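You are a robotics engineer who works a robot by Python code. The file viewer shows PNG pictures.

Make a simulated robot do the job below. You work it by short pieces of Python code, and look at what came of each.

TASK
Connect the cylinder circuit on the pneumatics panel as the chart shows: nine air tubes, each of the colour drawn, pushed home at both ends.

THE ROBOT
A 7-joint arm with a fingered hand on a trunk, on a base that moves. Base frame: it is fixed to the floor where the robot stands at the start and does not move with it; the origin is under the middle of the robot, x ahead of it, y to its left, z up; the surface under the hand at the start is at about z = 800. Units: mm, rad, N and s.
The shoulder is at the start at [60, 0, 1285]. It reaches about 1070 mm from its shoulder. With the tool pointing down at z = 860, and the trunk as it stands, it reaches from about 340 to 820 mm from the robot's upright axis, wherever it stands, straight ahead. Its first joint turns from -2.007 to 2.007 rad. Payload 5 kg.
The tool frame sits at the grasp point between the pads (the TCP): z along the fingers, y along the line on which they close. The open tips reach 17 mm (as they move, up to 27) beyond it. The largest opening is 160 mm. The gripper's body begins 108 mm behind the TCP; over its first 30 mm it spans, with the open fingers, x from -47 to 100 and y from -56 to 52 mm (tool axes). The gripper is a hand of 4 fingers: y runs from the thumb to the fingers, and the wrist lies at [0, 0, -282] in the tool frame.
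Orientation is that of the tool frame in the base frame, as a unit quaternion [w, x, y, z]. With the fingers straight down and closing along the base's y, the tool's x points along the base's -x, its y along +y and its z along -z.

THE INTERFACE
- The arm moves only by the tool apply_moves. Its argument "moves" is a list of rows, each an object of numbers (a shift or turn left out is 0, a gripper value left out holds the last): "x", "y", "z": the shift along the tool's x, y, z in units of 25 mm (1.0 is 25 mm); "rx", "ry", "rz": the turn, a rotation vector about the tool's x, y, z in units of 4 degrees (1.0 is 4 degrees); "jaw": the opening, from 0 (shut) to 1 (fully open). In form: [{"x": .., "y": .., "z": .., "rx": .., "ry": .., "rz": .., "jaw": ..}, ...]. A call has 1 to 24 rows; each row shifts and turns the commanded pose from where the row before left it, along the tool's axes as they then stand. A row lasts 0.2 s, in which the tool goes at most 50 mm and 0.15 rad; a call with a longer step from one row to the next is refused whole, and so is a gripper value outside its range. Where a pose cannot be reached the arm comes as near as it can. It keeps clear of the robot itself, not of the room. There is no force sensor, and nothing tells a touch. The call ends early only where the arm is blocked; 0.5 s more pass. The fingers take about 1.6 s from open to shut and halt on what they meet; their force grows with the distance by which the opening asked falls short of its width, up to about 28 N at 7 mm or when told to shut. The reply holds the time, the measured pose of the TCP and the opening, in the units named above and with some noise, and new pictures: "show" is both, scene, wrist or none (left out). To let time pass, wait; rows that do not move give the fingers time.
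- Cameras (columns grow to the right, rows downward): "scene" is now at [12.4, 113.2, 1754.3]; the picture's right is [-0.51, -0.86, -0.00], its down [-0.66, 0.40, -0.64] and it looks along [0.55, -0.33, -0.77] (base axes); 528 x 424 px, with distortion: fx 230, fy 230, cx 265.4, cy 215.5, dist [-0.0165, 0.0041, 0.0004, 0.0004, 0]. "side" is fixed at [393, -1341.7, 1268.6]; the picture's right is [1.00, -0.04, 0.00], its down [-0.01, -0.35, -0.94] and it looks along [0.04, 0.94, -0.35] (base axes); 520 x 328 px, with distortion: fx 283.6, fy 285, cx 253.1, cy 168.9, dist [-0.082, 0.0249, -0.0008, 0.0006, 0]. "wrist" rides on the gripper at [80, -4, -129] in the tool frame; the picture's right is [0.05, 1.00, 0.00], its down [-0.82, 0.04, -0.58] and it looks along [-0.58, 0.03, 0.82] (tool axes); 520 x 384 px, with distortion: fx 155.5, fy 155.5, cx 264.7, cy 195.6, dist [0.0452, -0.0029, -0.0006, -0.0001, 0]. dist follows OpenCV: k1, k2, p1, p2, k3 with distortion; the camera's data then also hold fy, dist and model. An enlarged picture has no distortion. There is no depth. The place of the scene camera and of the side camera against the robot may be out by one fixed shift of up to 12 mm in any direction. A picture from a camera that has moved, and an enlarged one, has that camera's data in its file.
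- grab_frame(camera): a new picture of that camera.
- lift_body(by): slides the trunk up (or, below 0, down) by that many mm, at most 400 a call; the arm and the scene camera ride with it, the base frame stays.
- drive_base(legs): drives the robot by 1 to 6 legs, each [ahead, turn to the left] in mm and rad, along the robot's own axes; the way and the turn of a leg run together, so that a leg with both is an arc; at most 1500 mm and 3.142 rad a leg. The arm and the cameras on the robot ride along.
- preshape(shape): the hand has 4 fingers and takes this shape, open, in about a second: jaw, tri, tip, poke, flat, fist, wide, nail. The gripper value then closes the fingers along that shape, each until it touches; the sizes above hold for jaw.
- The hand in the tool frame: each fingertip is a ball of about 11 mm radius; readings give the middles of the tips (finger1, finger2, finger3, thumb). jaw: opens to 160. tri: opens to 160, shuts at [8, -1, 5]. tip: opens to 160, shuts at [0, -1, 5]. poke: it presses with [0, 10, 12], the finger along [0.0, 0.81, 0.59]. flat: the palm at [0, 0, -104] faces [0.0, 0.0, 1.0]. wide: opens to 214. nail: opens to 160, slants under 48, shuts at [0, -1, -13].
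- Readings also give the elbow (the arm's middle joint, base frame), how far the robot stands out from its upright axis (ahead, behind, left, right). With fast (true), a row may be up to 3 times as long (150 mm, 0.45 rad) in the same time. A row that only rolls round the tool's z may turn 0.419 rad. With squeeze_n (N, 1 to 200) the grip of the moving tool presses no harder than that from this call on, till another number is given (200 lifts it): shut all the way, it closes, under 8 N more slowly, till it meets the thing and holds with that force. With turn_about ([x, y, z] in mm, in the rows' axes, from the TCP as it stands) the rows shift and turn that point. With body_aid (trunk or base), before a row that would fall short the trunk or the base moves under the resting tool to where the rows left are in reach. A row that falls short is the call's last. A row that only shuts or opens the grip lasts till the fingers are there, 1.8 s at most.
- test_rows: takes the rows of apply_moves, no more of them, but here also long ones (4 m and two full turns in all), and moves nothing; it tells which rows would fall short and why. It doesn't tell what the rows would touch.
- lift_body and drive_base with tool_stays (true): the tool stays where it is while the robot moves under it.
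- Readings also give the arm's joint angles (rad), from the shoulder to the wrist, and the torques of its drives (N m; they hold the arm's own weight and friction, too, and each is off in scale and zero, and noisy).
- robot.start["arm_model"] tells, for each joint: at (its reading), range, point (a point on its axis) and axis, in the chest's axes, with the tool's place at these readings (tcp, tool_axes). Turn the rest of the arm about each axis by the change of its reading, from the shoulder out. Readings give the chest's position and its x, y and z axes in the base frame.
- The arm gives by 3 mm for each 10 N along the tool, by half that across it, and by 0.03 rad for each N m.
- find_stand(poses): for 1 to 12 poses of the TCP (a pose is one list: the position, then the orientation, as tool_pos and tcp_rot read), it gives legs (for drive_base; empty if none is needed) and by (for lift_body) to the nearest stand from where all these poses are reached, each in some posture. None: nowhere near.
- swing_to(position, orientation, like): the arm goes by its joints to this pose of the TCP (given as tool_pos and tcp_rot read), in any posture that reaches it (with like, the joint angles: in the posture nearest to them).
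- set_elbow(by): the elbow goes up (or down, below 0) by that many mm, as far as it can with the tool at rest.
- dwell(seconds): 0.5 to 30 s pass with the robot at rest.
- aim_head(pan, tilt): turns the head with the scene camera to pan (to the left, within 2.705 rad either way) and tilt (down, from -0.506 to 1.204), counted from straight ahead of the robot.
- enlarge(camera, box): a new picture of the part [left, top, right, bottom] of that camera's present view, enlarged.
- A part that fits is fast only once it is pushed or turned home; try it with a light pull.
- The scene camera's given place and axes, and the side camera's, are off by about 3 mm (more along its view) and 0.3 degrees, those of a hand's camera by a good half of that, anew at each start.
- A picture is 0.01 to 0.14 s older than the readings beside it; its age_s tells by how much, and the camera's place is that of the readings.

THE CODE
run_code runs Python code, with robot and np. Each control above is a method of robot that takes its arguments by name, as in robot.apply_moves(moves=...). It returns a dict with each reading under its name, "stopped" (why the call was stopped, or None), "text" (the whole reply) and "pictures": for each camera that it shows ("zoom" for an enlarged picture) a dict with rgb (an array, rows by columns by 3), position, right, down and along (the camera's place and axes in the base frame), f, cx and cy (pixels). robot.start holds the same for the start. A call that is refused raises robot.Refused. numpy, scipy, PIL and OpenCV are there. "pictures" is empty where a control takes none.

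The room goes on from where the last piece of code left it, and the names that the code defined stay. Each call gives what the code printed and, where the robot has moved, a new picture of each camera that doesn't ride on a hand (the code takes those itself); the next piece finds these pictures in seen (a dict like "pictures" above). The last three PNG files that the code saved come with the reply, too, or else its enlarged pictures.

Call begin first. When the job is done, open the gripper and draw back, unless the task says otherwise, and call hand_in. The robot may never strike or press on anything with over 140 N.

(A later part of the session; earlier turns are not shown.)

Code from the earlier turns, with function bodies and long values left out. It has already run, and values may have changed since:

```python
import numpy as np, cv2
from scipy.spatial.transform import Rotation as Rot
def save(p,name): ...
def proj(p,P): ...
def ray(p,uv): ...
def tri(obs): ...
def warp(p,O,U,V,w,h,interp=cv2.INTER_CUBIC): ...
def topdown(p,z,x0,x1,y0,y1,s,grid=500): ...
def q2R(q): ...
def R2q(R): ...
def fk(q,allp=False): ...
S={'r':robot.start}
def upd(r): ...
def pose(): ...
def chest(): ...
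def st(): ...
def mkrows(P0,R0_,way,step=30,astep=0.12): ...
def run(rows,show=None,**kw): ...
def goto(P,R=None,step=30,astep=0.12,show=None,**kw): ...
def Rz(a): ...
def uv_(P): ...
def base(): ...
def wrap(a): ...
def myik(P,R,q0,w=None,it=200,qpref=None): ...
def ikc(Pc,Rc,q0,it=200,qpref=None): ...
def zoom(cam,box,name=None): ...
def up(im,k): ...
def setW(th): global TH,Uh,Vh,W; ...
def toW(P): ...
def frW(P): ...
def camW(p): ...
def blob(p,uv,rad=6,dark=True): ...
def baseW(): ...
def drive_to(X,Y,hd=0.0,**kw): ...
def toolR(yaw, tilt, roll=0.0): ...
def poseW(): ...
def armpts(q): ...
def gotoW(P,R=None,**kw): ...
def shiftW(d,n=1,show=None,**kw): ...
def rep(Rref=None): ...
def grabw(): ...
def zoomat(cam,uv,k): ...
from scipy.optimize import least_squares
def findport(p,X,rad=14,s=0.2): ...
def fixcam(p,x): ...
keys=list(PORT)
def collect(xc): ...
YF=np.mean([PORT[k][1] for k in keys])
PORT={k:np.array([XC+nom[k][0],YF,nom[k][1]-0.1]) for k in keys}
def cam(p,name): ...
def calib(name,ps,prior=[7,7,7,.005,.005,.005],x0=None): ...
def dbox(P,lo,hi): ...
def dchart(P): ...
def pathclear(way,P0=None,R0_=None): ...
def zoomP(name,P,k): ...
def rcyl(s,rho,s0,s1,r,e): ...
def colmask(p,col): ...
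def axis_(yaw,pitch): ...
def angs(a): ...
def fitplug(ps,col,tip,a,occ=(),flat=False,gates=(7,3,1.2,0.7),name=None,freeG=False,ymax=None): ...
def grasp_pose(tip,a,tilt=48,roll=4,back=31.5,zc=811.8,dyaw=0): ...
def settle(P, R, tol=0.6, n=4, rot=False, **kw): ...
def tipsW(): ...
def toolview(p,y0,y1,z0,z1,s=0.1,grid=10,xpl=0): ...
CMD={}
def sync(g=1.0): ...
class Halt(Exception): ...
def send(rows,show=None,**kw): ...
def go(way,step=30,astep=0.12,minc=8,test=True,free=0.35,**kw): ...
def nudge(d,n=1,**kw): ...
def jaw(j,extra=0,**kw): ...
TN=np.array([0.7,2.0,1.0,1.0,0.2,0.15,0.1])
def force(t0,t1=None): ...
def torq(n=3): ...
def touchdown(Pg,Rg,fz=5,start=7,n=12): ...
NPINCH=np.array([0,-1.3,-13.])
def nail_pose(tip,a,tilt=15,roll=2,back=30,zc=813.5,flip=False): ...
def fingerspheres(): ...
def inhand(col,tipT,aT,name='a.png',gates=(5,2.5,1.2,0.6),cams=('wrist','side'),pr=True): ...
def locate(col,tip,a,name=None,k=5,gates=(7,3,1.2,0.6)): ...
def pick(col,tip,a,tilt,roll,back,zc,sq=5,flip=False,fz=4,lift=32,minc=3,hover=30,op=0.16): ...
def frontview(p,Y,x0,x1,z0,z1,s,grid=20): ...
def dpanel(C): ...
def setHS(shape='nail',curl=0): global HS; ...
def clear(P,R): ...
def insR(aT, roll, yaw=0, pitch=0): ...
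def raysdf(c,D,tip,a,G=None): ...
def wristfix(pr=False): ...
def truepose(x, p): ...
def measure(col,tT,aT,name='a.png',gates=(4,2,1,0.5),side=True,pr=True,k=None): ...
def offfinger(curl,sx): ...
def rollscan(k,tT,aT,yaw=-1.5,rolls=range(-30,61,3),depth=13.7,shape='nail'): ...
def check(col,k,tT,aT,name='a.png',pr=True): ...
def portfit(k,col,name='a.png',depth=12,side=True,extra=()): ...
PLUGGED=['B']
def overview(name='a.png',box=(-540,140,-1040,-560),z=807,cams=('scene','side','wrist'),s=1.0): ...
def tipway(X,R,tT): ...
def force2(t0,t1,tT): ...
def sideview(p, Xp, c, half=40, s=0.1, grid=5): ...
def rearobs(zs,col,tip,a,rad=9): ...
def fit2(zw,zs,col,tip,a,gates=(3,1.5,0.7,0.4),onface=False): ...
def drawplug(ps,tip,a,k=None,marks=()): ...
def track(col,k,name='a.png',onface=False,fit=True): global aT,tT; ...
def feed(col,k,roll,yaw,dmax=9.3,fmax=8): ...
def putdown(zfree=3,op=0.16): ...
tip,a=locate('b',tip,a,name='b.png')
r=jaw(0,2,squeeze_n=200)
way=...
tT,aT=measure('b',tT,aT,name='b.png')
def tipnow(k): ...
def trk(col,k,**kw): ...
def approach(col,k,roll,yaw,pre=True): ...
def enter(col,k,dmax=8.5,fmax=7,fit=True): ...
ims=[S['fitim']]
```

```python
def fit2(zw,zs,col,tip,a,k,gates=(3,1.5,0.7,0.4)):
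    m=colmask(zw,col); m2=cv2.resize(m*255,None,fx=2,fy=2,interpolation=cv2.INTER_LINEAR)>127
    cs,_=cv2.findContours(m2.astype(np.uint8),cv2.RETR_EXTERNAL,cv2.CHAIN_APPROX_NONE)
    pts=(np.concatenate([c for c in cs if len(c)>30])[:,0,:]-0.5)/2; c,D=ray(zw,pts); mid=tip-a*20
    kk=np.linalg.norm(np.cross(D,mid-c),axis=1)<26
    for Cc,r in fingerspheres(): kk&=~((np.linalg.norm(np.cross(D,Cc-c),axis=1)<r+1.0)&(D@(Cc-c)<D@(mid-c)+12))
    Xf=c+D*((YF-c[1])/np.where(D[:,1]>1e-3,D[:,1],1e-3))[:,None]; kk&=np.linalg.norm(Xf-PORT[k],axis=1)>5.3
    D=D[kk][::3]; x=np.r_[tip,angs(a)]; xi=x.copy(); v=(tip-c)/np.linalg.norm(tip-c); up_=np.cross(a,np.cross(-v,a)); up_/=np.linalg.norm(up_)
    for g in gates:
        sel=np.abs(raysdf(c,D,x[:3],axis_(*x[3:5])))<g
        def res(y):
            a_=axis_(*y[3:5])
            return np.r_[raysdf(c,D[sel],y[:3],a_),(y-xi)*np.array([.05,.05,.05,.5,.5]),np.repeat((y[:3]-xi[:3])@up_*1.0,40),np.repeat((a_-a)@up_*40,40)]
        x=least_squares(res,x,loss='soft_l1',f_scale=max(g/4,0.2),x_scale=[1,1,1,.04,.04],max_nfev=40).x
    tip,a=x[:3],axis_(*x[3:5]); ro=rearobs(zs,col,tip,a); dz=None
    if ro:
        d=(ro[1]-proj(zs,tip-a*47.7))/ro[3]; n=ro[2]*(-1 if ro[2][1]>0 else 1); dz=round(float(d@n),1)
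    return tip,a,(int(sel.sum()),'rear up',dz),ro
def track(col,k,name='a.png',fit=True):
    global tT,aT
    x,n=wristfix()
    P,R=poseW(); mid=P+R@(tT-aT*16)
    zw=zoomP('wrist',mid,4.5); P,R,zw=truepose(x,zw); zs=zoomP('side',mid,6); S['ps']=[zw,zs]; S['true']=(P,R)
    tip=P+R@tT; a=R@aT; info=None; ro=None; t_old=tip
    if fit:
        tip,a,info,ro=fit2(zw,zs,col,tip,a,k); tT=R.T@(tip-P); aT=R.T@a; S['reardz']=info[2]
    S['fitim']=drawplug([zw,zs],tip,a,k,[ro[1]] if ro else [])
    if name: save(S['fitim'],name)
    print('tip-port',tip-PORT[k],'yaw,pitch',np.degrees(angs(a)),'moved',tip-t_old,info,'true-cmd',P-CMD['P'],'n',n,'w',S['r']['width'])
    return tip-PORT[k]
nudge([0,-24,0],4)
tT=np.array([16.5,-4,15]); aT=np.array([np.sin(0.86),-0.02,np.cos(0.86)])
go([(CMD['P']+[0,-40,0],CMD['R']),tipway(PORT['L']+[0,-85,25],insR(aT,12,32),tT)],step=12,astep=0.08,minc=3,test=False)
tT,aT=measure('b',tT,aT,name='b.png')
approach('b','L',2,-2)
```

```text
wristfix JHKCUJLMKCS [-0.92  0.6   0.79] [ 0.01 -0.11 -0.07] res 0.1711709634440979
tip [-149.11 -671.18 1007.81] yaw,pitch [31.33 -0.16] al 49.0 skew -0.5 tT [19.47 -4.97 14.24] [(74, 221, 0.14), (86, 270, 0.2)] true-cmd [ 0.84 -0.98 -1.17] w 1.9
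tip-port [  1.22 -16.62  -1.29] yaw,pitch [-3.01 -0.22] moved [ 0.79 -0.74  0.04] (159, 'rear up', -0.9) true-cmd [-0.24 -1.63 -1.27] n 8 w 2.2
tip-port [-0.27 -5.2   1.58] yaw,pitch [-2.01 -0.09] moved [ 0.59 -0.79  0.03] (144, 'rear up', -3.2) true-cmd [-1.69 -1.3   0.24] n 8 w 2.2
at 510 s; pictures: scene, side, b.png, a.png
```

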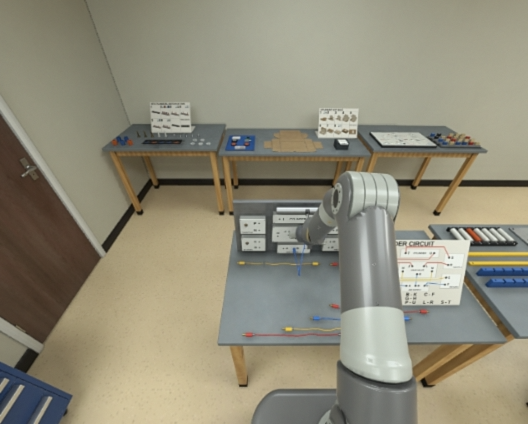

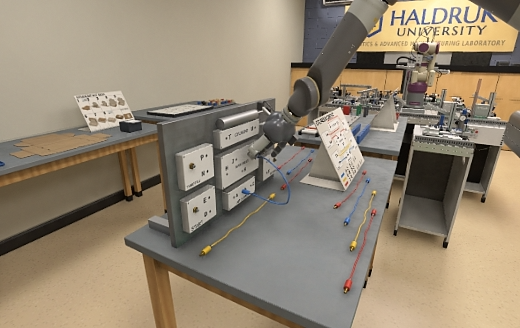

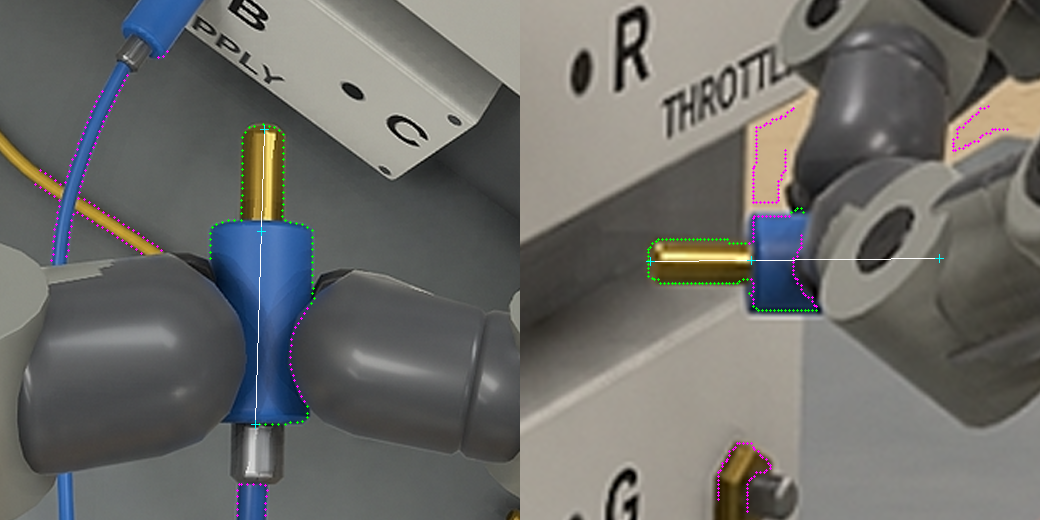

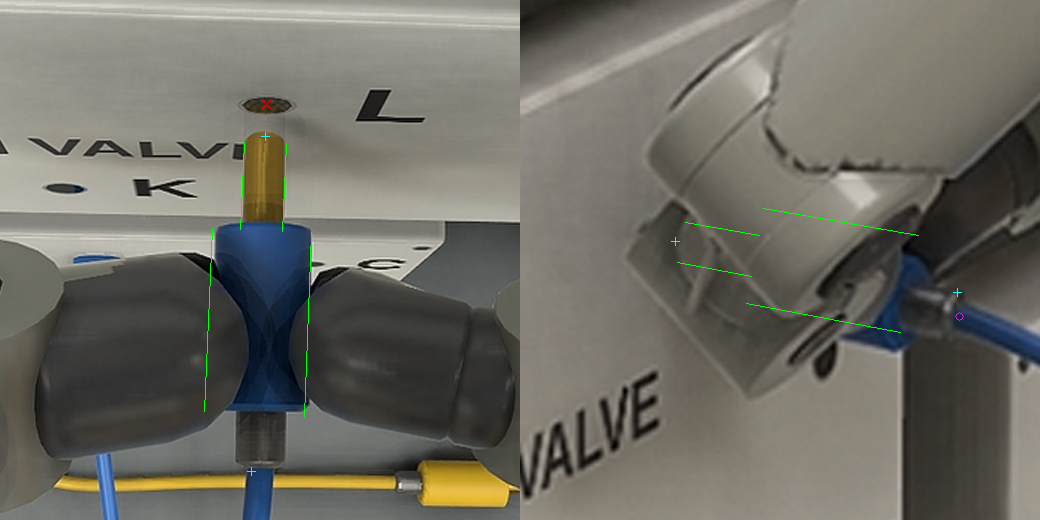

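```python
setHS('nail',2)
nudge([0,-40,0],4)
o=rollscan('N',tT,aT,yaw=-2,depth=8.5,rolls=range(42,70,3)); setHS('nail',2)
go([tipway(PORT['L']+[-60,-75,0],insR(aT,20,0),tT),tipway(PORT['N']+[0,-50,0],insR(aT,56,0),tT)],step=15,astep=0.08,minc=3); st()
tT,aT=measure('b',tT,aT,name='b.png',k='N',gates=(6,3,1.2,0.5))
```

```text
N 42:-8/-16/-11 45:-2/-12/-7 48:4/-7/-2 51:8/-2/2 54:10/4/3 57:10/7/3 60:10/7/2 63:10/7/2 66:10/7/2 69:10/6/2
{'time': 515.0, 'tool_pos': [361.8, -657.5, 992.6], 'tcp_rot': [-0.173, 0.074, 0.842, 0.506], 'width': 1.9, 'joint angles': [-1.337, 1.81, -1.438, 1.388, 0.494, 0.806, 1.499], 'robot x, y, heading': [1100.2, -909.7, 2.568], 'chest position': [1100.5, -910.7, 1284.5], 'elbow': [752.3, -1110.5, 1189.1]}
wristfix NEDHTPNJH [-1.85 -1.05 -1.49] [-0.   -0.11 -0.01] res 0.12579627336054955
tip [ -5.03 -52.5    2.21] yaw,pitch [-19.85 -10.15] al 27.2 skew 2.5 tT [16.73 -2.62  9.2 ] [(107, 253, 0.22), (0, 0, None)] true-cmd [-3.32  1.2   0.06] w 1.9
at 515 s; pictures: scene, side, b.png
```

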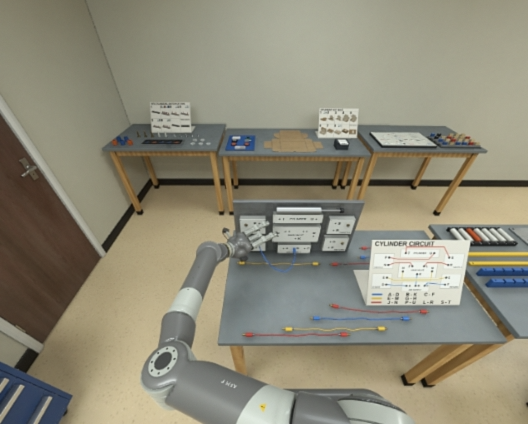

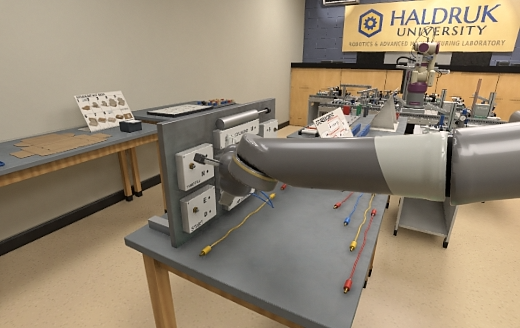

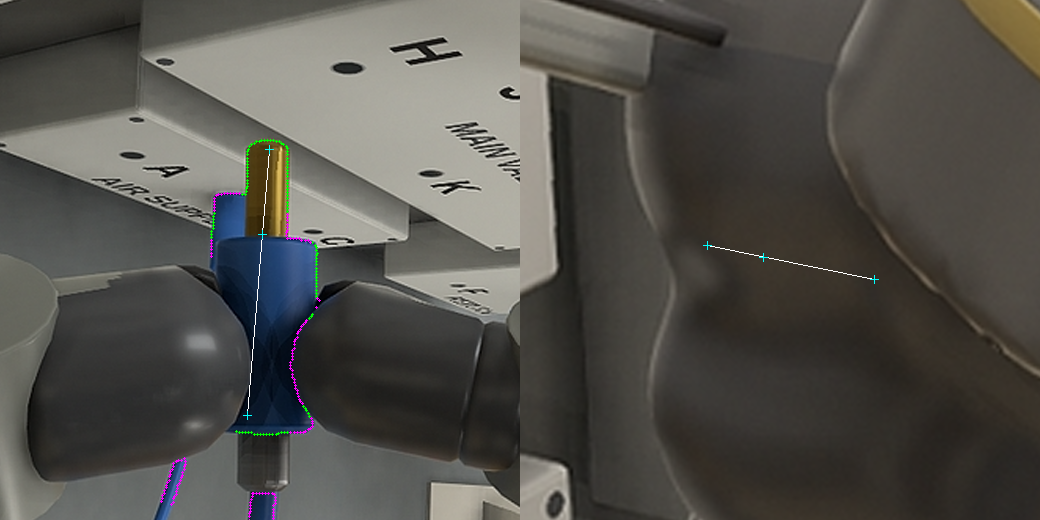

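```python
tT=np.array([20.5,-3.8,12.5]); aT=np.array([np.sin(0.97),-0.02,np.cos(0.97)])
zh=zoomP('scene',PORT['N']+[0,-40,0],6); save(up(zh,2),'a.png'); print(zh['position'])
```

```text
[ -341.59 -1386.35  1761.63]
at 515 s; pictures: a.png
```

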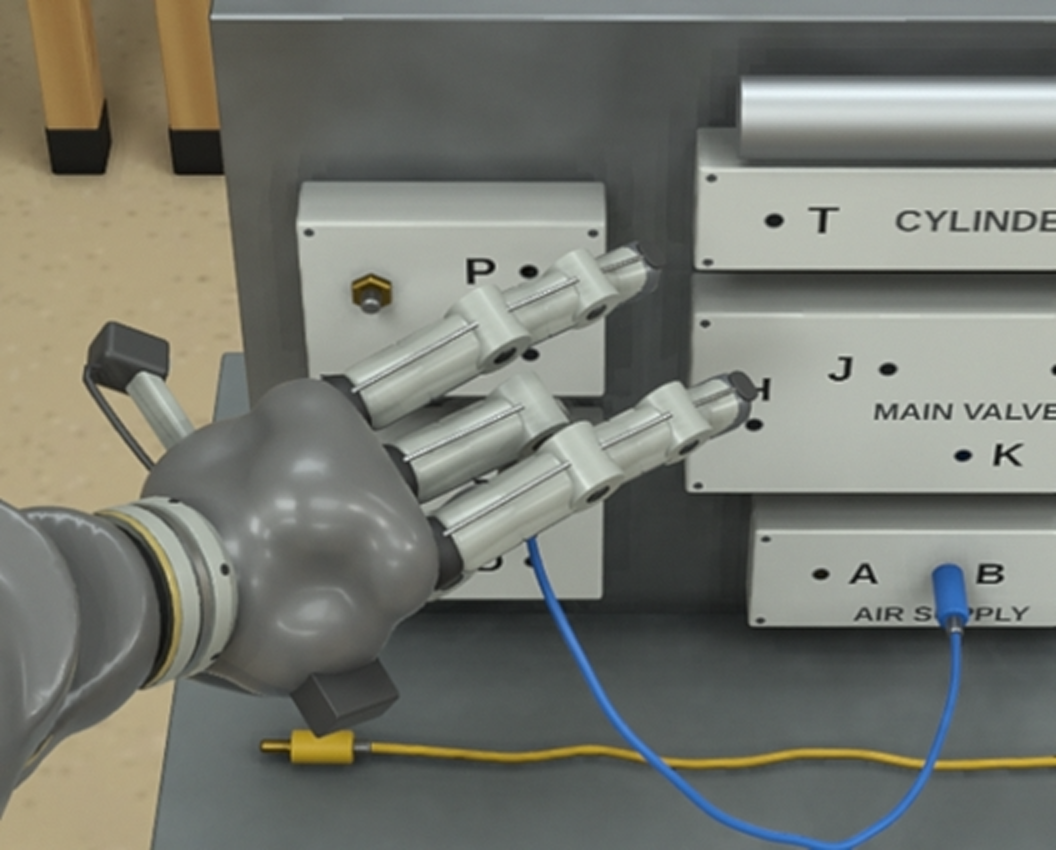

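```python
def fitw(zw,col,tip,a,k,mode='track',gates=(3,1.5,0.7,0.4)):
    m=colmask(zw,col); m2=cv2.resize(m*255,None,fx=2,fy=2,interpolation=cv2.INTER_LINEAR)>127
    cs,_=cv2.findContours(m2.astype(np.uint8),cv2.RETR_EXTERNAL,cv2.CHAIN_APPROX_NONE)
    pts=(np.concatenate([c for c in cs if len(c)>30])[:,0,:]-0.5)/2; c,D=ray(zw,pts); mid=tip-a*20
    kk=np.linalg.norm(np.cross(D,mid-c),axis=1)<26
    for Cc,r in fingerspheres(): kk&=~((np.linalg.norm(np.cross(D,Cc-c),axis=1)<r+1.0)&(D@(Cc-c)<D@(mid-c)+12))
    Xf=c+D*((YF-c[1])/np.where(D[:,1]>1e-3,D[:,1],1e-3))[:,None]; kk&=np.linalg.norm(Xf-PORT[k],axis=1)>5.3
    D=D[kk][::3]; x=np.r_[tip,angs(a)]; xi=x.copy(); v=(tip-c)/np.linalg.norm(tip-c); up_=np.cross(a,np.cross(-v,a)); up_/=np.linalg.norm(up_)
    for g in gates:
        sel=np.abs(raysdf(c,D,x[:3],axis_(*x[3:5])))<g
        def res(y):
            a_=axis_(*y[3:5]); out=[raysdf(c,D[sel],y[:3],a_),(y-xi)*np.array([.05,.05,.05,.5,.5])]
            if mode=='track': out+=[np.repeat((y[:3]-xi[:3])@up_,40),np.repeat((a_-a)@up_*40,40)]
            else: out+=[np.repeat(y[1]-YF,40),np.repeat((y[:3]-a_*26-(tip-a*26))@up_*0.3,10)]
            return np.concatenate(out)
        x=least_squares(res,x,loss='soft_l1',f_scale=max(g/4,0.2),x_scale=[1,1,1,.04,.04],max_nfev=40).x
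    return x[:3],axis_(*x[3:5]),int(sel.sum())
def trk(col,k,name='a.png',mode='track',keep=True):
    global tT,aT
    x,n=wristfix()
    P0,R0_=poseW(); mid=P0+R0_@(tT-aT*16)
    zw=zoomP('wrist',mid,4.5); P,R,zw=truepose(x,zw); zs=zoomP('side',mid,6); S['ps']=[zw,zs]; S['true']=(P,R); S['rb']=P-P0; S['rR']=R@R0_.T
    tip=P+R@tT; a=R@aT; info=None; ro=None; t_old=tip; dz=None
    if mode:
        tip,a,info=fitw(zw,col,tip,a,k,mode)
        if keep: tT=R.T@(tip-P); aT=R.T@a
        ro=rearobs(zs,col,tip,a)
        if ro: dz=round(float((ro[1]-proj(zs,tip-a*47.7))/ro[3]@(ro[2]*(-1 if ro[2][1]>0 else 1))),1)
    S['fitim']=drawplug([zw,zs],tip,a,k,[ro[1]] if ro else []); S['reardz']=dz
    if name: save(S['fitim'],name)
    print(mode,'tip-port',tip-PORT[k],'yaw,pitch',np.degrees(angs(a)),'moved',tip-t_old,info,'rear up',dz,'n',n,'w',S['r']['width'])
    return tip-PORT[k]
def creep(k,dgo=2.2,nmax=18):
    t0=S['t0']; out=[]; hit=False
    for i in range(nmax):
        d=tipnow(k); lat=np.hypot(d[0],d[2]); F=force2(t0,np.array(S['r']['joint torques']),tT)
        if F[1]<-2.2 and d[1]>-2.5:
            F=force2(t0,torq(4),tT); hit=F[1]<-2.2
        out.append('(%.1f %.1f %.1f|%.0f)'%(*d,F[1]))
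        if d[1]>dgo or hit: break
        fw=0.8 if (lat<1.0 or d[1]<-1.8) else 0.1
        if d[1]>0 and lat<1.5: fw=0.9
        nudge([-0.4*d[0],fw,-0.4*d[2]])
    print(' '.join(out),'HIT' if hit else 'free'); return hit
approach('b','N',56,-2); ims=[S['fitim'][:,:520]]
hit=creep('N'); e=trk('b','N',mode='face' if hit else 'track',keep=False); ims.append(S['fitim'][:,:520]); save(np.hstack(ims),'a.png')
```

```text
track tip-port [ -1.01 -15.13  -0.29] yaw,pitch [-3.28  2.05] moved [ 0.25 -1.76  0.48] 124 rear up None n 3 w 2.3
track tip-port [ 1.66 -6.01  1.34] yaw,pitch [-1.   -0.95] moved [ 0.56 -1.09  0.84] 172 rear up None n 0 w 2.3
(1.7 -6.0 1.3|1) (-0.7 -4.7 1.2|-0) (0.7 -5.3 1.4|-1) (1.2 -3.8 -0.5|1) (0.6 -2.3 0.1|0) (0.2 -3.1 -0.9|1) (0.6 -0.3 0.9|1) (-0.1 -0.6 -1.7|0) (-0.6 -1.2 1.0|0) (1.0 -0.5 0.3|1) (1.0 -0.5 0.2|0) (-1.1 -0.5 -0.7|-3) HIT
face tip-port [ 1.71  0.09 -1.64] yaw,pitch [-5.84 -3.52] moved [ 2.9   0.6  -0.82] 160 rear up None n 0 w 1.5
at 525 s; pictures: scene, side, a.png
```

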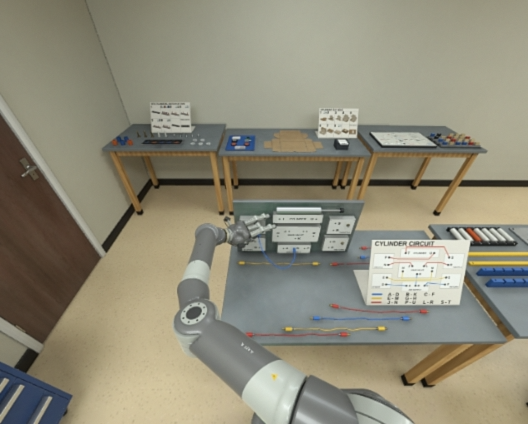

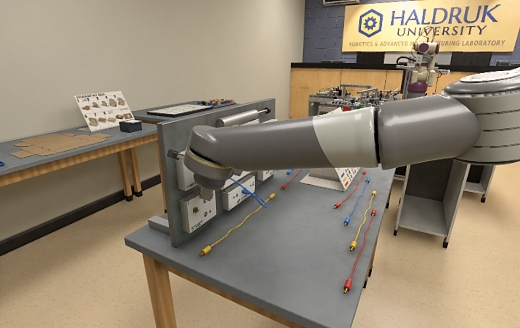

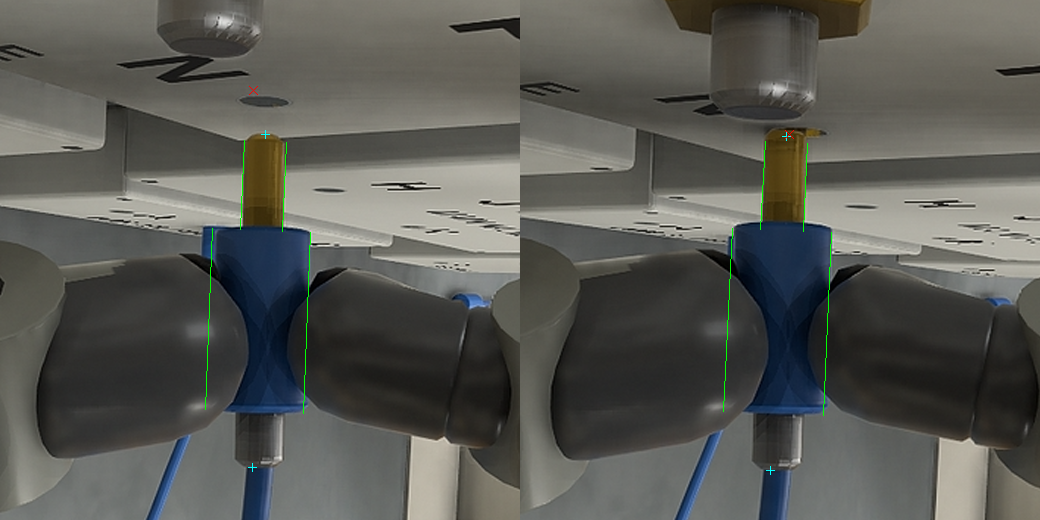

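```python
nudge([0,-30,0],5); setHS('nail',2)
way=[(CMD['P']+[0,-40,0],CMD['R']),tipway([-370,-740,980],toolR(20,35,20),tT),tipway([-420,-765,860],toolR(45,35,5),tT)]
go(way,step=15,astep=0.08,minc=3); st()
tT,aT,tp,ap=inhand('b',tT,aT,name=None)
tip,a=putdown(); nudge([0,0,30],2)
tip,a=locate('b',tip,a,name='b.png')
def flipR(yaw,tilt,roll=0):
    # camera behind: the plug points along the tool's -x; tilt leans the hand back over the tube; roll lifts the idle fingers
    return toolR(yaw+180,-tilt,roll)
aF=np.array([-np.sin(np.radians(76)),0,np.cos(np.radians(76))]); tF=NPINCH+aF*33+np.array([1.8,0,7])
print(flipR(0,14,0)@aF)
def insF(aT,roll,yaw=0,pitch=0):
    al=np.degrees(np.arctan2(-aT[0],aT[2])); R=flipR(0,90-al,0); v=R@aT
    R=Rot.align_vectors([[0,1,0]],[v])[0].as_matrix()@R
    return Rz(np.radians(yaw))@Rot.from_rotvec([np.radians(pitch),0,0]).as_matrix()@Rot.from_rotvec([0,np.radians(roll),0]).as_matrix()@R
def scanF(k,tT,aT,yaw=1.5,depth=8.5,rolls=range(-10,91,5)):
    out=[]
    for ro in rolls:
        R=insF(aT,ro,yaw); P=PORT[k]+[0,depth,0]-R@tT; v=[]
        for cu in (0,1,2):
            setHS('nail',cu); c=clear(P,R); v.append(min(x[0] for x in c.values()))
        out.append((ro,*v))
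    setHS('nail',0); print(k,' '.join('%d:%.0f/%.0f/%.0f'%tuple(x) for x in out))
for k in 'PNTUS': scanF(k,tF,aF)
```

```text
{'time': 532.0, 'tool_pos': [441.8, -756.6, 858.8], 'tcp_rot': [-0.302, -0.117, 0.946, 0.009], 'width': 1.2, 'joint angles': [-0.051, 1.011, 0.248, 1.939, -0.168, -0.398, 1.258], 'robot x, y, heading': [1100.2, -909.7, 2.568], 'chest position': [1100.6, -910.6, 1284.2], 'elbow': [743.0, -714.6, 1456.4]}
tip [-420.63 -764.55  856.43] yaw,pitch [44.19 -0.84] alpha 54.2 skew 0.6 pinch-to-tip 30.5 off [-7.14 -2.56  9.96] [(169, 266, 0.23), (283, 332, 0.2)] w 1.2
located [-431.62 -774.38  807.01] 68.7 [(185, 247, 0.16)]
[0. 1. 0.]
P -10:2/-4/-10 -5:4/-4/-10 0:7/-1/-10 5:10/1/-9 10:10/3/-8 15:10/6/-7 20:7/7/-5 25:1/1/1 30:-3/-3/-3 35:-6/-6/-6 40:-7/-7/-7 45:-8/-8/-8 50:-17/-17/-17 55:-22/-22/-22 60:-23/-23/-23 65:-16/-16/-16 70:-16/-16/-16 75:-16/-16/-16 80:-16/-16/-16 85:-16/-16/-16 90:-12/-12/-12
N -10:-7/-8/-10 -5:-7/-8/-10 0:-8/-8/-10 5:-8/-9/-13 10:-7/-9/-13 15:-8/-11/-17 20:-9/-15/-18 25:-7/-13/-18 30:-10/-14/-16 35:-20/-20/-20 40:-19/-19/-19 45:-15/-15/-15 50:-15/-15/-15 55:-16/-16/-16 60:-16/-16/-16 65:-16/-16/-16 70:-15/-15/-15 75:-6/-6/-6 80:-16/-16/-16 85:-16/-16/-16 90:-16/-16/-16
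T -10:-12/-16/-18 -5:-4/-14/-18 0:6/-5/-12 5:6/5/-3 10:6/6/5 15:6/6/6 20:7/7/6 25:9/8/6 30:9/8/6 35:8/8/6 40:3/3/3 45:-3/-3/-3 50:-7/-7/-7 55:-8/-8/-8 60:-10/-10/-10 65:-21/-21/-21 70:-23/-23/-23 75:-20/-20/-20 80:-16/-16/-16 85:-16/-16/-16 90:-16/-16/-16
U -10:-14/-16/-18 -5:-14/-16/-18 0:-18/-16/-18 5:-21/-19/-18 10:-20/-23/-22 15:-20/-21/-23 20:-13/-23/-22 25:-4/-21/-23 30:5/-12/-25 35:6/-4/-17 40:6/3/-11 45:3/3/-4 50:-2/-2/-2 55:-4/-4/-4 60:-6/-6/-6 65:-9/-9/-9 70:-5/-5/-5 75:-4/-4/-4 80:-3/-3/-3 85:-13/-13/-13 90:-18/-18/-18
S -10:-14/-16/-17 -5:-14/-16/-17 0:-14/-16/-17 5:-14/-16/-18 10:-15/-16/-18 15:-18/-16/-18 20:-21/-18/-18 25:-20/-18/-18 30:-20/-19/-20 35:-13/-20/-20 40:-6/-16/-19 45:-4/-13/-21 50:-5/-7/-21 55:-4/-4/-16 60:-1/-1/-11 65:-1/-1/-7 70:-6/-6/-6 75:-9/-9/-9 80:-14/-14/-14 85:-18/-18/-18 90:-21/-21/-21
at 540 s; pictures: scene, side, b.png
```

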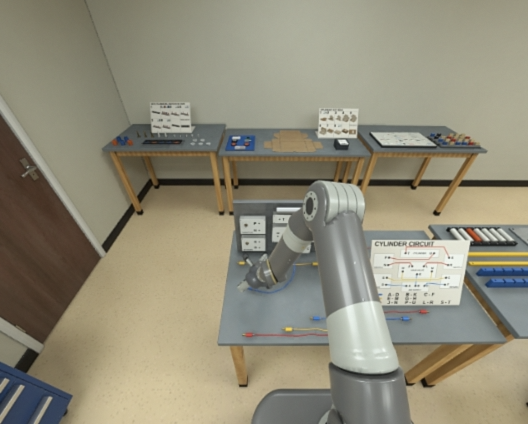

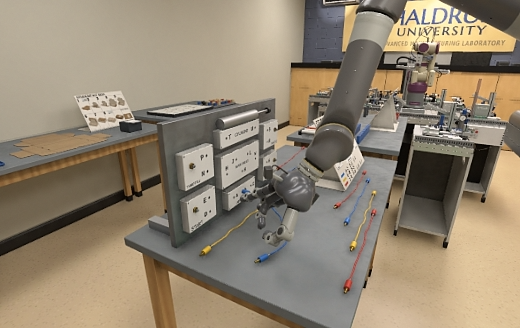

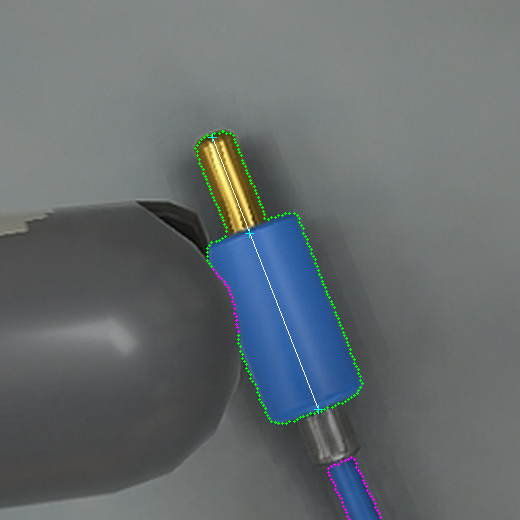

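```python
def nail_pose(tip,a,tilt=15,roll=2,back=30,zc=813.5,flip=False):
    yaw=np.degrees(angs(a)[0]); R=flipR(yaw,tilt,roll) if flip else toolR(yaw,tilt,roll)
    c=tip-a*back; c=np.array([c[0],c[1],zc+(c[2]-807)])
    return c-R@NPINCH,R
setHS('nail',0)
Pg,Rg=nail_pose(tip,a,14,2,32,812.5,flip=True); print(clear(Pg,Rg))
way=[([-380,-790,950],toolR(60,10)),([-380,-790,950],toolR(140,0)),(Pg+[0,0,90],Rg)]
go(way,step=30,astep=0.14); st()
tT,aT=pick('b',tip,a,14,2,32,812.5,flip=True,lift=16)
r=jaw(0,2,squeeze_n=15); print(r['width'],r['fingertips'])
nudge([0,0,24],2)
tT,aT,tp,ap=inhand('b',tT,aT,name='a.png'); st()
```

```text
{'table': (-0.1, 0), 'panel': (126.9, 4), 'nuts': (123.4, 4), 'chart': (99.0, 0), 'plugs': (192.2, 4)}
{'time': 546.8, 'tool_pos': [446.8, -763.9, 890.1], 'tcp_rot': [0.054, 0.943, 0.309, -0.113], 'width': 25.8, 'joint angles': [0.325, 1.206, 0.862, 1.642, -1.23, 0.757, -2.028], 'robot x, y, heading': [1100.2, -909.7, 2.568], 'chest position': [1101.4, -911.4, 1286.8], 'elbow': [798.5, -609.0, 1398.0]}
located [-433.66 -773.49  807.01] 68.6 [(156, 246, 0.13)]
touch -0.7 [-0.48 -1.57  0.05] [810.61 824.44 812.7 ] [0.87 1.26 6.83]
closed 10.2 [[29.4, 122.3, -12.1], [-0.1, 12.9, -12.4], [-30.1, 117.6, -8.7], [0.4, -18.8, -14.7]] [812.44 819.66 813.41] [-1.01 -1.19  2.03]
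lifted 7.0 [[29.9, 105.0, -0.6], [-0.9, 13.2, -11.6], [-29.5, 109.8, -2.7], [0.1, -19.3, -14.0]]
4.8 [[29.4, 97.9, 3.6], [-0.2, 12.3, -11.5], [-30.2, 103.9, 1.1], [-0.5, -17.9, -13.6]]
tip [-432.17 -777.38  844.21] yaw,pitch [69.48 -0.17] alpha -76.2 skew 0.8 pinch-to-tip 31.2 off [ 1.36 -0.77  5.59] [(25, 223, 0.33), (240, 291, 0.18)] w 4.9
{'time': 557.4, 'tool_pos': [448.6, -766.3, 837.5], 'tcp_rot': [0.054, 0.944, 0.307, -0.107], 'width': 4.9, 'joint angles': [0.278, 1.285, 0.801, 1.587, -1.253, 0.707, -2.002], 'robot x, y, heading': [1100.2, -909.7, 2.568], 'chest position': [1100.6, -910.7, 1282.3], 'elbow': [780.9, -614.0, 1367.2]}
at 558 s; pictures: scene, side, a.png
```

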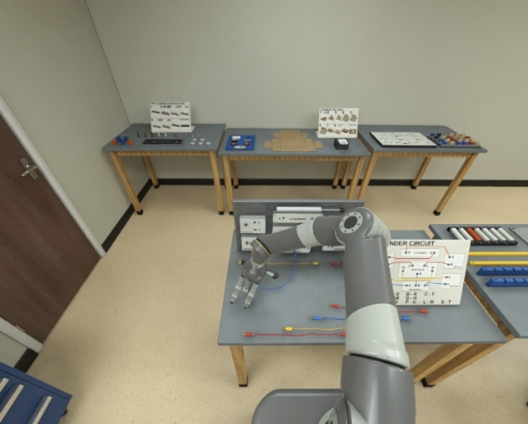

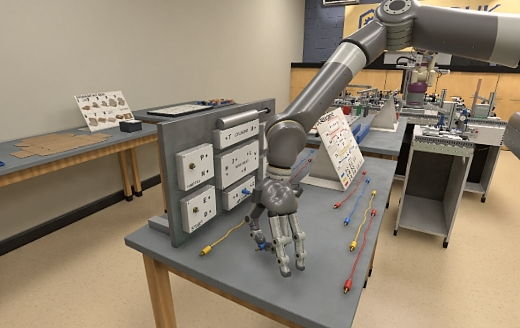

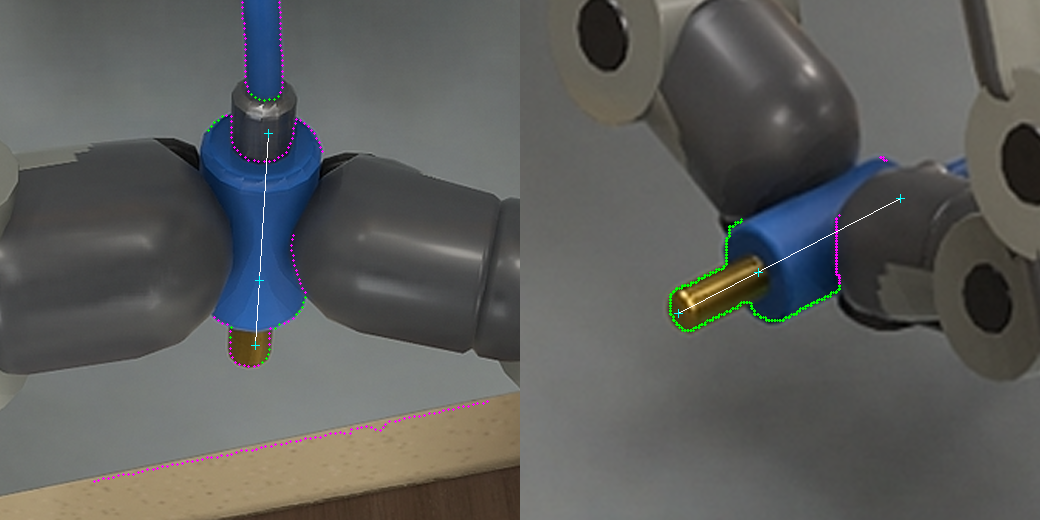

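```python
def wristfix(pr=False,boxes=None):
    flip=poseW()[1][1,0]<-0.3
    boxes=boxes or (([50,90,280,260],[250,90,480,260]) if flip else ([60,20,280,183],[240,20,460,183]))
    ps=[cam(zoom('wrist',b),'wrist') for b in boxes]
    ob=[]
    for p in ps:
        for k in keys:
            if k in PLUGGED: continue
            d=PORT[k]-p['position']
            if np.linalg.norm(d)>340 or d[1]/np.linalg.norm(d)<0.2: continue
            f=findport(p,PORT[k],rad=9)
            if f is not None and 6.3<f[2]<8.2: ob.append((p,k,f[0]))
    if not ob: return np.zeros(6),0
    def res(x): return np.r_[np.concatenate([(proj(fixcam(p,x),PORT[k])-uv)/0.15 for p,k,uv in ob]),x/[1,1,1,.001,.001,.001]]
    s=least_squares(res,np.zeros(6),loss='soft_l1',f_scale=2,x_scale=[1,1,1,.003,.003,.003])
    s=least_squares(res,s.x,loss='cauchy',f_scale=2,x_scale=[1,1,1,.003,.003,.003])
    if pr: print('wristfix',''.join(o[1] for o in ob),s.x[:3],np.degrees(s.x[3:]),'res',round(np.abs(s.fun[:-6]).max()*0.15,2))
    return s.x,len(ob)
setHS('nail',2)
way=[tipway([-400,-770,930],flipR(55,14,2),tT),tipway([-300,-720,1040],insF(aT,10,25),tT),tipway(PORT['T']+[0,-75,0],insF(aT,15,10),tT),tipway(PORT['T']+[0,-40,0],insF(aT,18,1.5),tT)]
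go(way,step=15,astep=0.08,minc=4); st()
tT,aT=measure('b',tT,aT,name='a.png',k='T')
save(up(grabw(),2),'b.png')
```

```text
{'time': 562.9, 'tool_pos': [407.2, -581.2, 1056.1], 'tcp_rot': [0.117, 0.938, -0.287, -0.152], 'width': 4.9, 'joint angles': [0.534, 1.014, 0.911, 1.436, -0.869, 0.89, -1.379], 'robot x, y, heading': [1100.2, -909.7, 2.568], 'chest position': [1101.3, -911.0, 1284.2], 'elbow': [868.4, -588.2, 1466.5]}
wristfix THMKTNE [-1.06 -0.94 -0.82] [-0.02  0.    0.42] res 0.07
tip [ -1.7  -44.23  -0.23] yaw,pitch [1.09 0.61] al -77.1 skew 0.5 tT [-27.18   0.05  -0.13] [(128, 269, 0.14), (60, 159, 0.2)] true-cmd [ 0.44 -2.05 -0.47] w 4.9
at 563 s; pictures: scene, side, a.png, b.png
```

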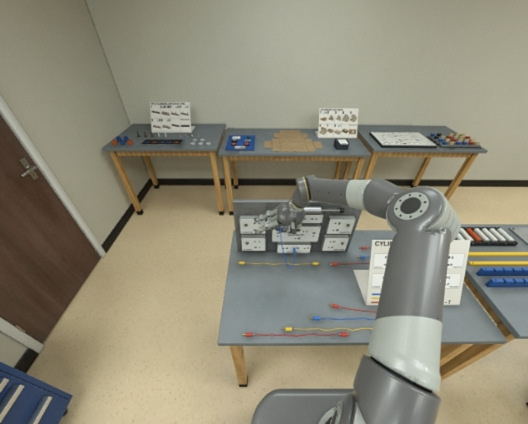

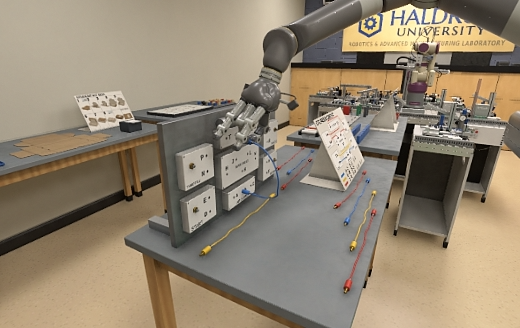

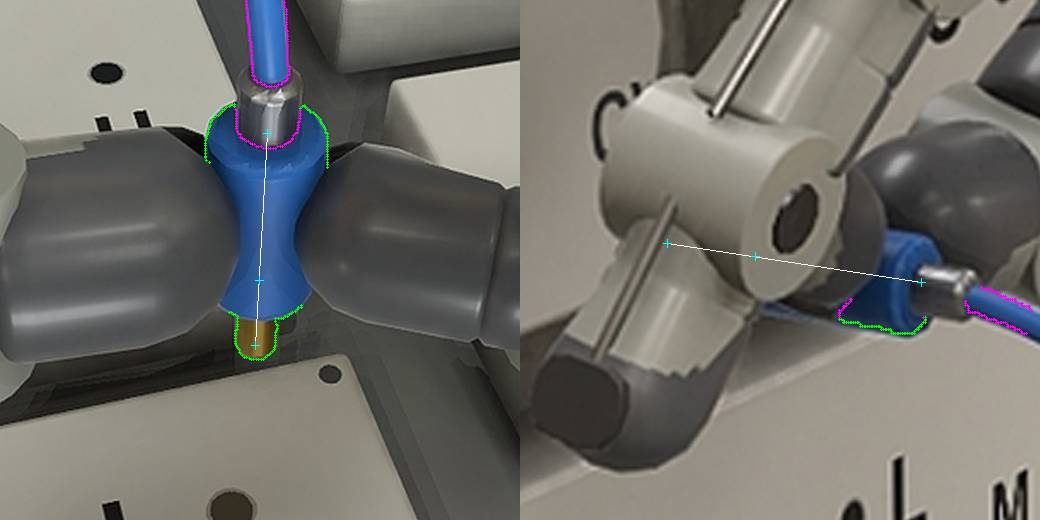

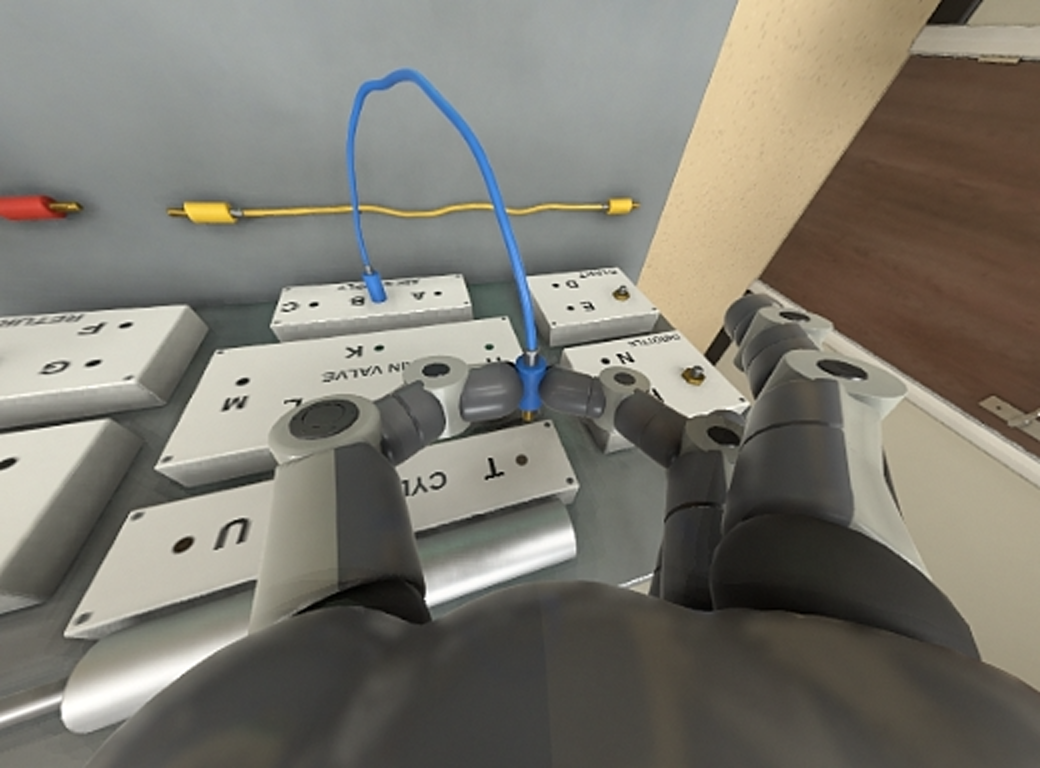

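```python
def wristfix(pr=False,boxes=None):
    flip=poseW()[1][1,0]<-0.3
    boxes=boxes or (([50,90,280,260],[250,90,480,260]) if flip else ([60,20,280,183],[240,20,460,183]))
    ps=[cam(zoom('wrist',b),'wrist') for b in boxes]
    ob=[]
    for p in ps:
        for k in keys:
            if k in PLUGGED: continue
            d=PORT[k]-p['position']
            if np.linalg.norm(d)>340 or d[1]/np.linalg.norm(d)<0.2: continue
            f=findport(p,PORT[k],rad=9)
            if f is not None and 6.3<f[2]<8.2: ob.append((p,k,f[0]))
    if not ob: return np.zeros(6),0
    def res(x): return np.r_[np.concatenate([(proj(fixcam(p,x),PORT[k])-uv)/0.15 for p,k,uv in ob]),x/[1.2,1.2,1.2,.003,.003,.003]]
    s=least_squares(res,np.zeros(6),loss='soft_l1',f_scale=2,x_scale=[1,1,1,.003,.003,.003])
    s=least_squares(res,s.x,loss='cauchy',f_scale=2,x_scale=[1,1,1,.003,.003,.003])
    if pr: print('wristfix',''.join(o[1] for o in ob),s.x[:3],np.degrees(s.x[3:]),'res',round(np.abs(s.fun[:-6]).max()*0.15,2))
    return s.x,len(ob)
def contourrays(p,col,tip,a,k,occ,n=220):
    m=colmask(p,col); m2=cv2.resize(m*255,None,fx=2,fy=2,interpolation=cv2.INTER_LINEAR)>127
    cs,_=cv2.findContours(m2.astype(np.uint8),cv2.RETR_EXTERNAL,cv2.CHAIN_APPROX_NONE); cs=[c for c in cs if len(c)>30]
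    if not cs: return p['position'],np.zeros((0,3)),np.zeros((0,2))
    pts=(np.concatenate(cs)[:,0,:]-0.5)/2; c,D=ray(p,pts); mid=tip-a*20
    kk=np.linalg.norm(np.cross(D,mid-c),axis=1)<27
    for Cc,r in occ: kk&=~((np.linalg.norm(np.cross(D,Cc-c),axis=1)<r+0.5)&(D@(Cc-c)<D@(mid-c)+12))
    if k:
        Xf=c+D*((YF-c[1])/np.where(D[:,1]>1e-3,D[:,1],1e-3))[:,None]; kk&=np.linalg.norm(Xf-PORT[k],axis=1)>5.0
    D,pts=D[kk],pts[kk]
    if len(D): kk=np.abs(raysdf(c,D,tip,a))<5; D,pts=D[kk],pts[kk]
    sk=max(1,len(D)//n); return c,D[::sk],pts[::sk]
def allspheres():
    P,R=poseW(); ft=np.array(S['r']['fingertips']); cu=float(np.clip((124-ft[[0,2],1].mean())/14,0,2))
    return fingerspheres()+[(P+R@np.array(h[:3]),h[3]+1) for sx in (30,-30) for h in offfinger(cu,sx)]
def fitv(ps,col,tip,a,k=None,gates=(3,1.5,0.8,0.5),wp=0.7,wa=15):
    occ=allspheres(); data=[contourrays(p,col,tip,a,k,occ) for p in ps]; x=np.r_[tip,angs(a)]; xi=x.copy()
    ro=rearobs(ps[1],col,tip,a) if len(ps)>1 else None
    for g in gates:
        sel=[np.abs(raysdf(c,D,x[:3],axis_(*x[3:5])))<g for c,D,_ in data]
        def res(y):
            a_=axis_(*y[3:5]); out=[raysdf(c,D[s_],y[:3],a_) for (c,D,_),s_ in zip(data,sel)]
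            out.append(np.repeat((y-xi)*np.array([wp,wp,wp,wa,wa])/10,25)*2)
            if ro: out.append(np.repeat((proj(ps[1],y[:3]-a_*47.7)-ro[1])@ro[2]/ro[3]*0.5,12))
            return np.concatenate(out)
        x=least_squares(res,x,loss='soft_l1',f_scale=max(g/4,0.2),x_scale=[1,1,1,.04,.04],max_nfev=40).x
    return x[:3],axis_(*x[3:5]),[int(s_.sum()) for s_ in sel],ro,[(d[2][s_]) for d,s_ in zip(data,sel)]
def trk(col,k,name='a.png',fit=True,**kw):
    global tT,aT
    x,n=wristfix()
    P0,R0_=poseW(); mid=P0+R0_@(tT-aT*16)
    zw=zoomP('wrist',mid,4.5); P,R,zw=truepose(x,zw); zs=zoomP('side',mid,6); S['ps']=[zw,zs]; S['true']=(P,R); S['rb']=P-P0; S['rR']=R@R0_.T
    tip=P+R@tT; a=R@aT; info=None; ro=None; t_old=tip; ps=[zw,zs]
    if fit:
        tip,a,info,ro,pts=fitv([zw,zs],col,tip,a,k,**kw); tT=R.T@(tip-P); aT=R.T@a
        ps=[]
        for p,pt in zip((zw,zs),pts):
            q=dict(p); q['rgb']=np.array(p['rgb']).copy()
            for u in pt[::3]: q['rgb'][int(round(u[1])),int(round(u[0]))]=(255,255,255)
            ps.append(q)
    S['fitim']=drawplug(ps,tip,a,k,[ro[1]] if ro else [])
    if name: save(S['fitim'],name)
    print('tip-port',tip-PORT[k],'yaw,pitch',np.degrees(angs(a)),'moved',tip-t_old,info,'ro',None if ro is None else round(float(ro[0]),1),'n',n,'w',S['r']['width'])
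    return tip-PORT[k]
def approach(col,k,Rf,pre=True):
    Ri=Rf(aT); Pi=PORT[k]-Ri@tT
    if pre: go([(Pi+[0,-40,0],Ri),(Pi+[0,-14,0],Ri)],step=10,astep=0.06,minc=-1,test=False)
    e=trk(col,k,name=None); b=S['true'][0]-CMD['P']
    Ri=S['rR'].T@Rf(aT); Pi=PORT[k]-Rf(aT)@tT
    go([(Pi+[0,-4.5,0]-(0.5*(b-S['rb'])+S['rb']),Ri)],step=6,minc=-4,test=False,free=0); S['t0']=torq()
    return trk(col,k)
def force2(t0,t1,tT):
    r=S['r']; c,C=chest(); p,Rm,pts,axs=fk(r['joint angles'],True)
    J=(np.cross(axs,p+Rm@tT-pts)/1000)@C.T@W
    J2=((np.cross(axs,p+Rm@np.array(r['fingertips'][0 if aT[0]>0 else 2])-pts)/1000)@C.T@W)[:,1]
    A=np.c_[J,J2]
    return np.linalg.lstsq(np.vstack([A/TN[:,None],np.eye(4)*0.1]),np.r_[-(t1-t0)/TN,0,0,0,0],rcond=None)[0]
scanF('T',tT,aT,yaw=2,depth=8,rolls=range(5,41,5))
setHS('nail',2)
approach('b','T',lambda a:insF(a,22,2)); ims=[S['fitim']]
hit=creep('T'); e=trk('b','T'); ims.append(S['fitim']); save(np.vstack(ims),'a.png')
```

```text
T 5:2/2/-5 10:2/2/2 15:2/2/2 20:3/3/3 25:6/4/3 30:6/4/3 35:5/4/2 40:-2/-2/-2
tip-port [  0.53 -15.09   0.49] yaw,pitch [1.63 0.62] moved [-0.3   0.79  0.36] [169, 114] ro 1.4 n 11 w 4.8
tip-port [ 1.06 -4.07 -0.32] yaw,pitch [1.95 0.13] moved [-0.37 -0.16  0.58] [144, 123] ro 0.5 n 10 w 4.8
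(1.1 -4.1 -0.3|-0) (1.1 -2.8 -0.8|-0) (-0.2 -2.8 0.7|0) (-1.0 -2.7 0.7|1) (0.7 -2.3 -1.3|0) (-0.0 -1.1 0.7|-1) (0.2 0.6 -0.1|-1) (0.4 0.7 1.0|-1) (-0.1 0.9 1.3|0) (-0.1 0.9 1.2|-0) (-0.4 2.6 -2.2|-2) free
tip-port [0.22 2.81 0.24] yaw,pitch [1.38 5.55] moved [ 1.51 -0.11  2.29] [116, 137] ro 2.6 n 9 w 4.8
at 571 s; pictures: scene, side, a.png
```

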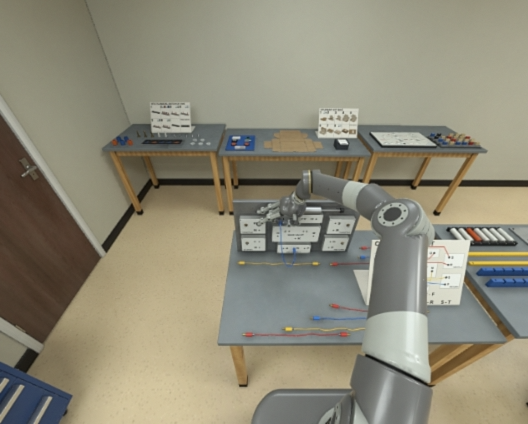

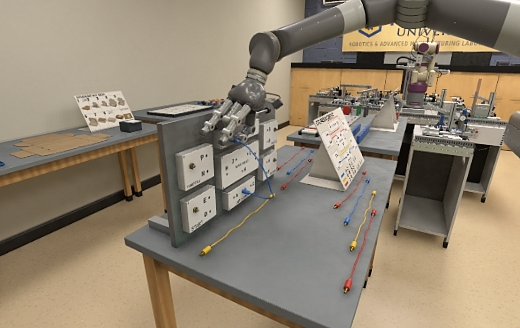

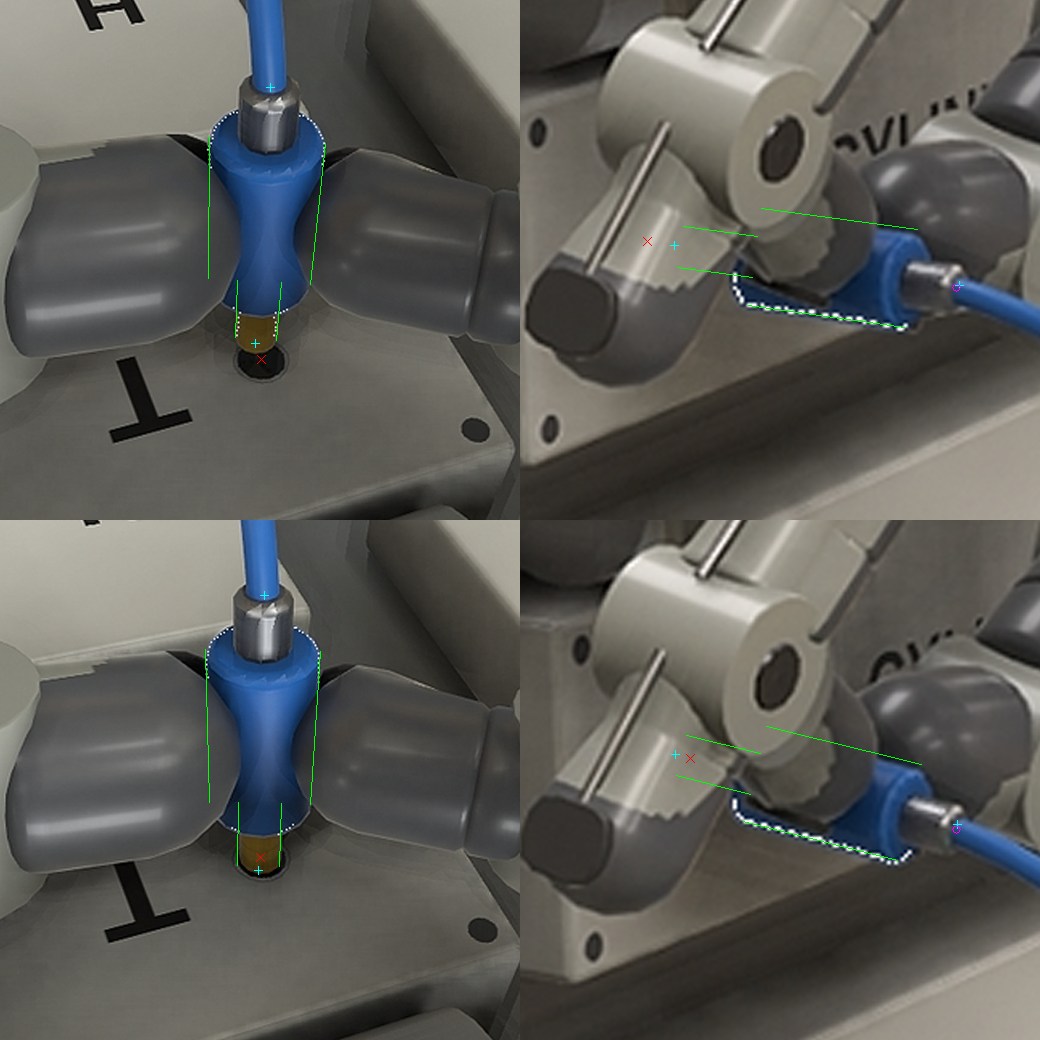

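```python
def seat(col,k,dmax=8,fmax=6,nmax=9):
    t0=S['t0']; out=[]
    for i in range(nmax):
        P,R=poseW(); d=tipnow(k); g=d-S['rR']@R@aT*28
        r=nudge([-0.45*g[0],min(1.5,max(0.7,dmax-d[1])),-0.45*g[2]]); F=force2(t0,torq(2),tT); d=tipnow(k); g=d-S['rR']@poseW()[1]@aT*28
        out.append('(%.1f %.1f %.1f|%.0f %.0f)'%(g[0],d[1],g[2],F[1],F[3]))
        if d[1]>dmax-0.4 or F[1]<-fmax or F[3]<-4: break
    print(' '.join(out)); return trk(col,k)
e=seat('b','T',8)
```

```text
(1.0 4.7 -1.2|-3 0) (-0.5 5.9 -0.3|-6 1) (0.6 6.1 -0.6|-4 -0) (-1.3 7.5 0.2|-6 -0)
tip-port [-0.26  7.46  0.97] yaw,pitch [0.07 3.8 ] moved [ 0.62 -0.03 -1.56] [111, 135] ro 0.4 n 8 w 5.3
at 575 s; pictures: scene, side, a.png
```

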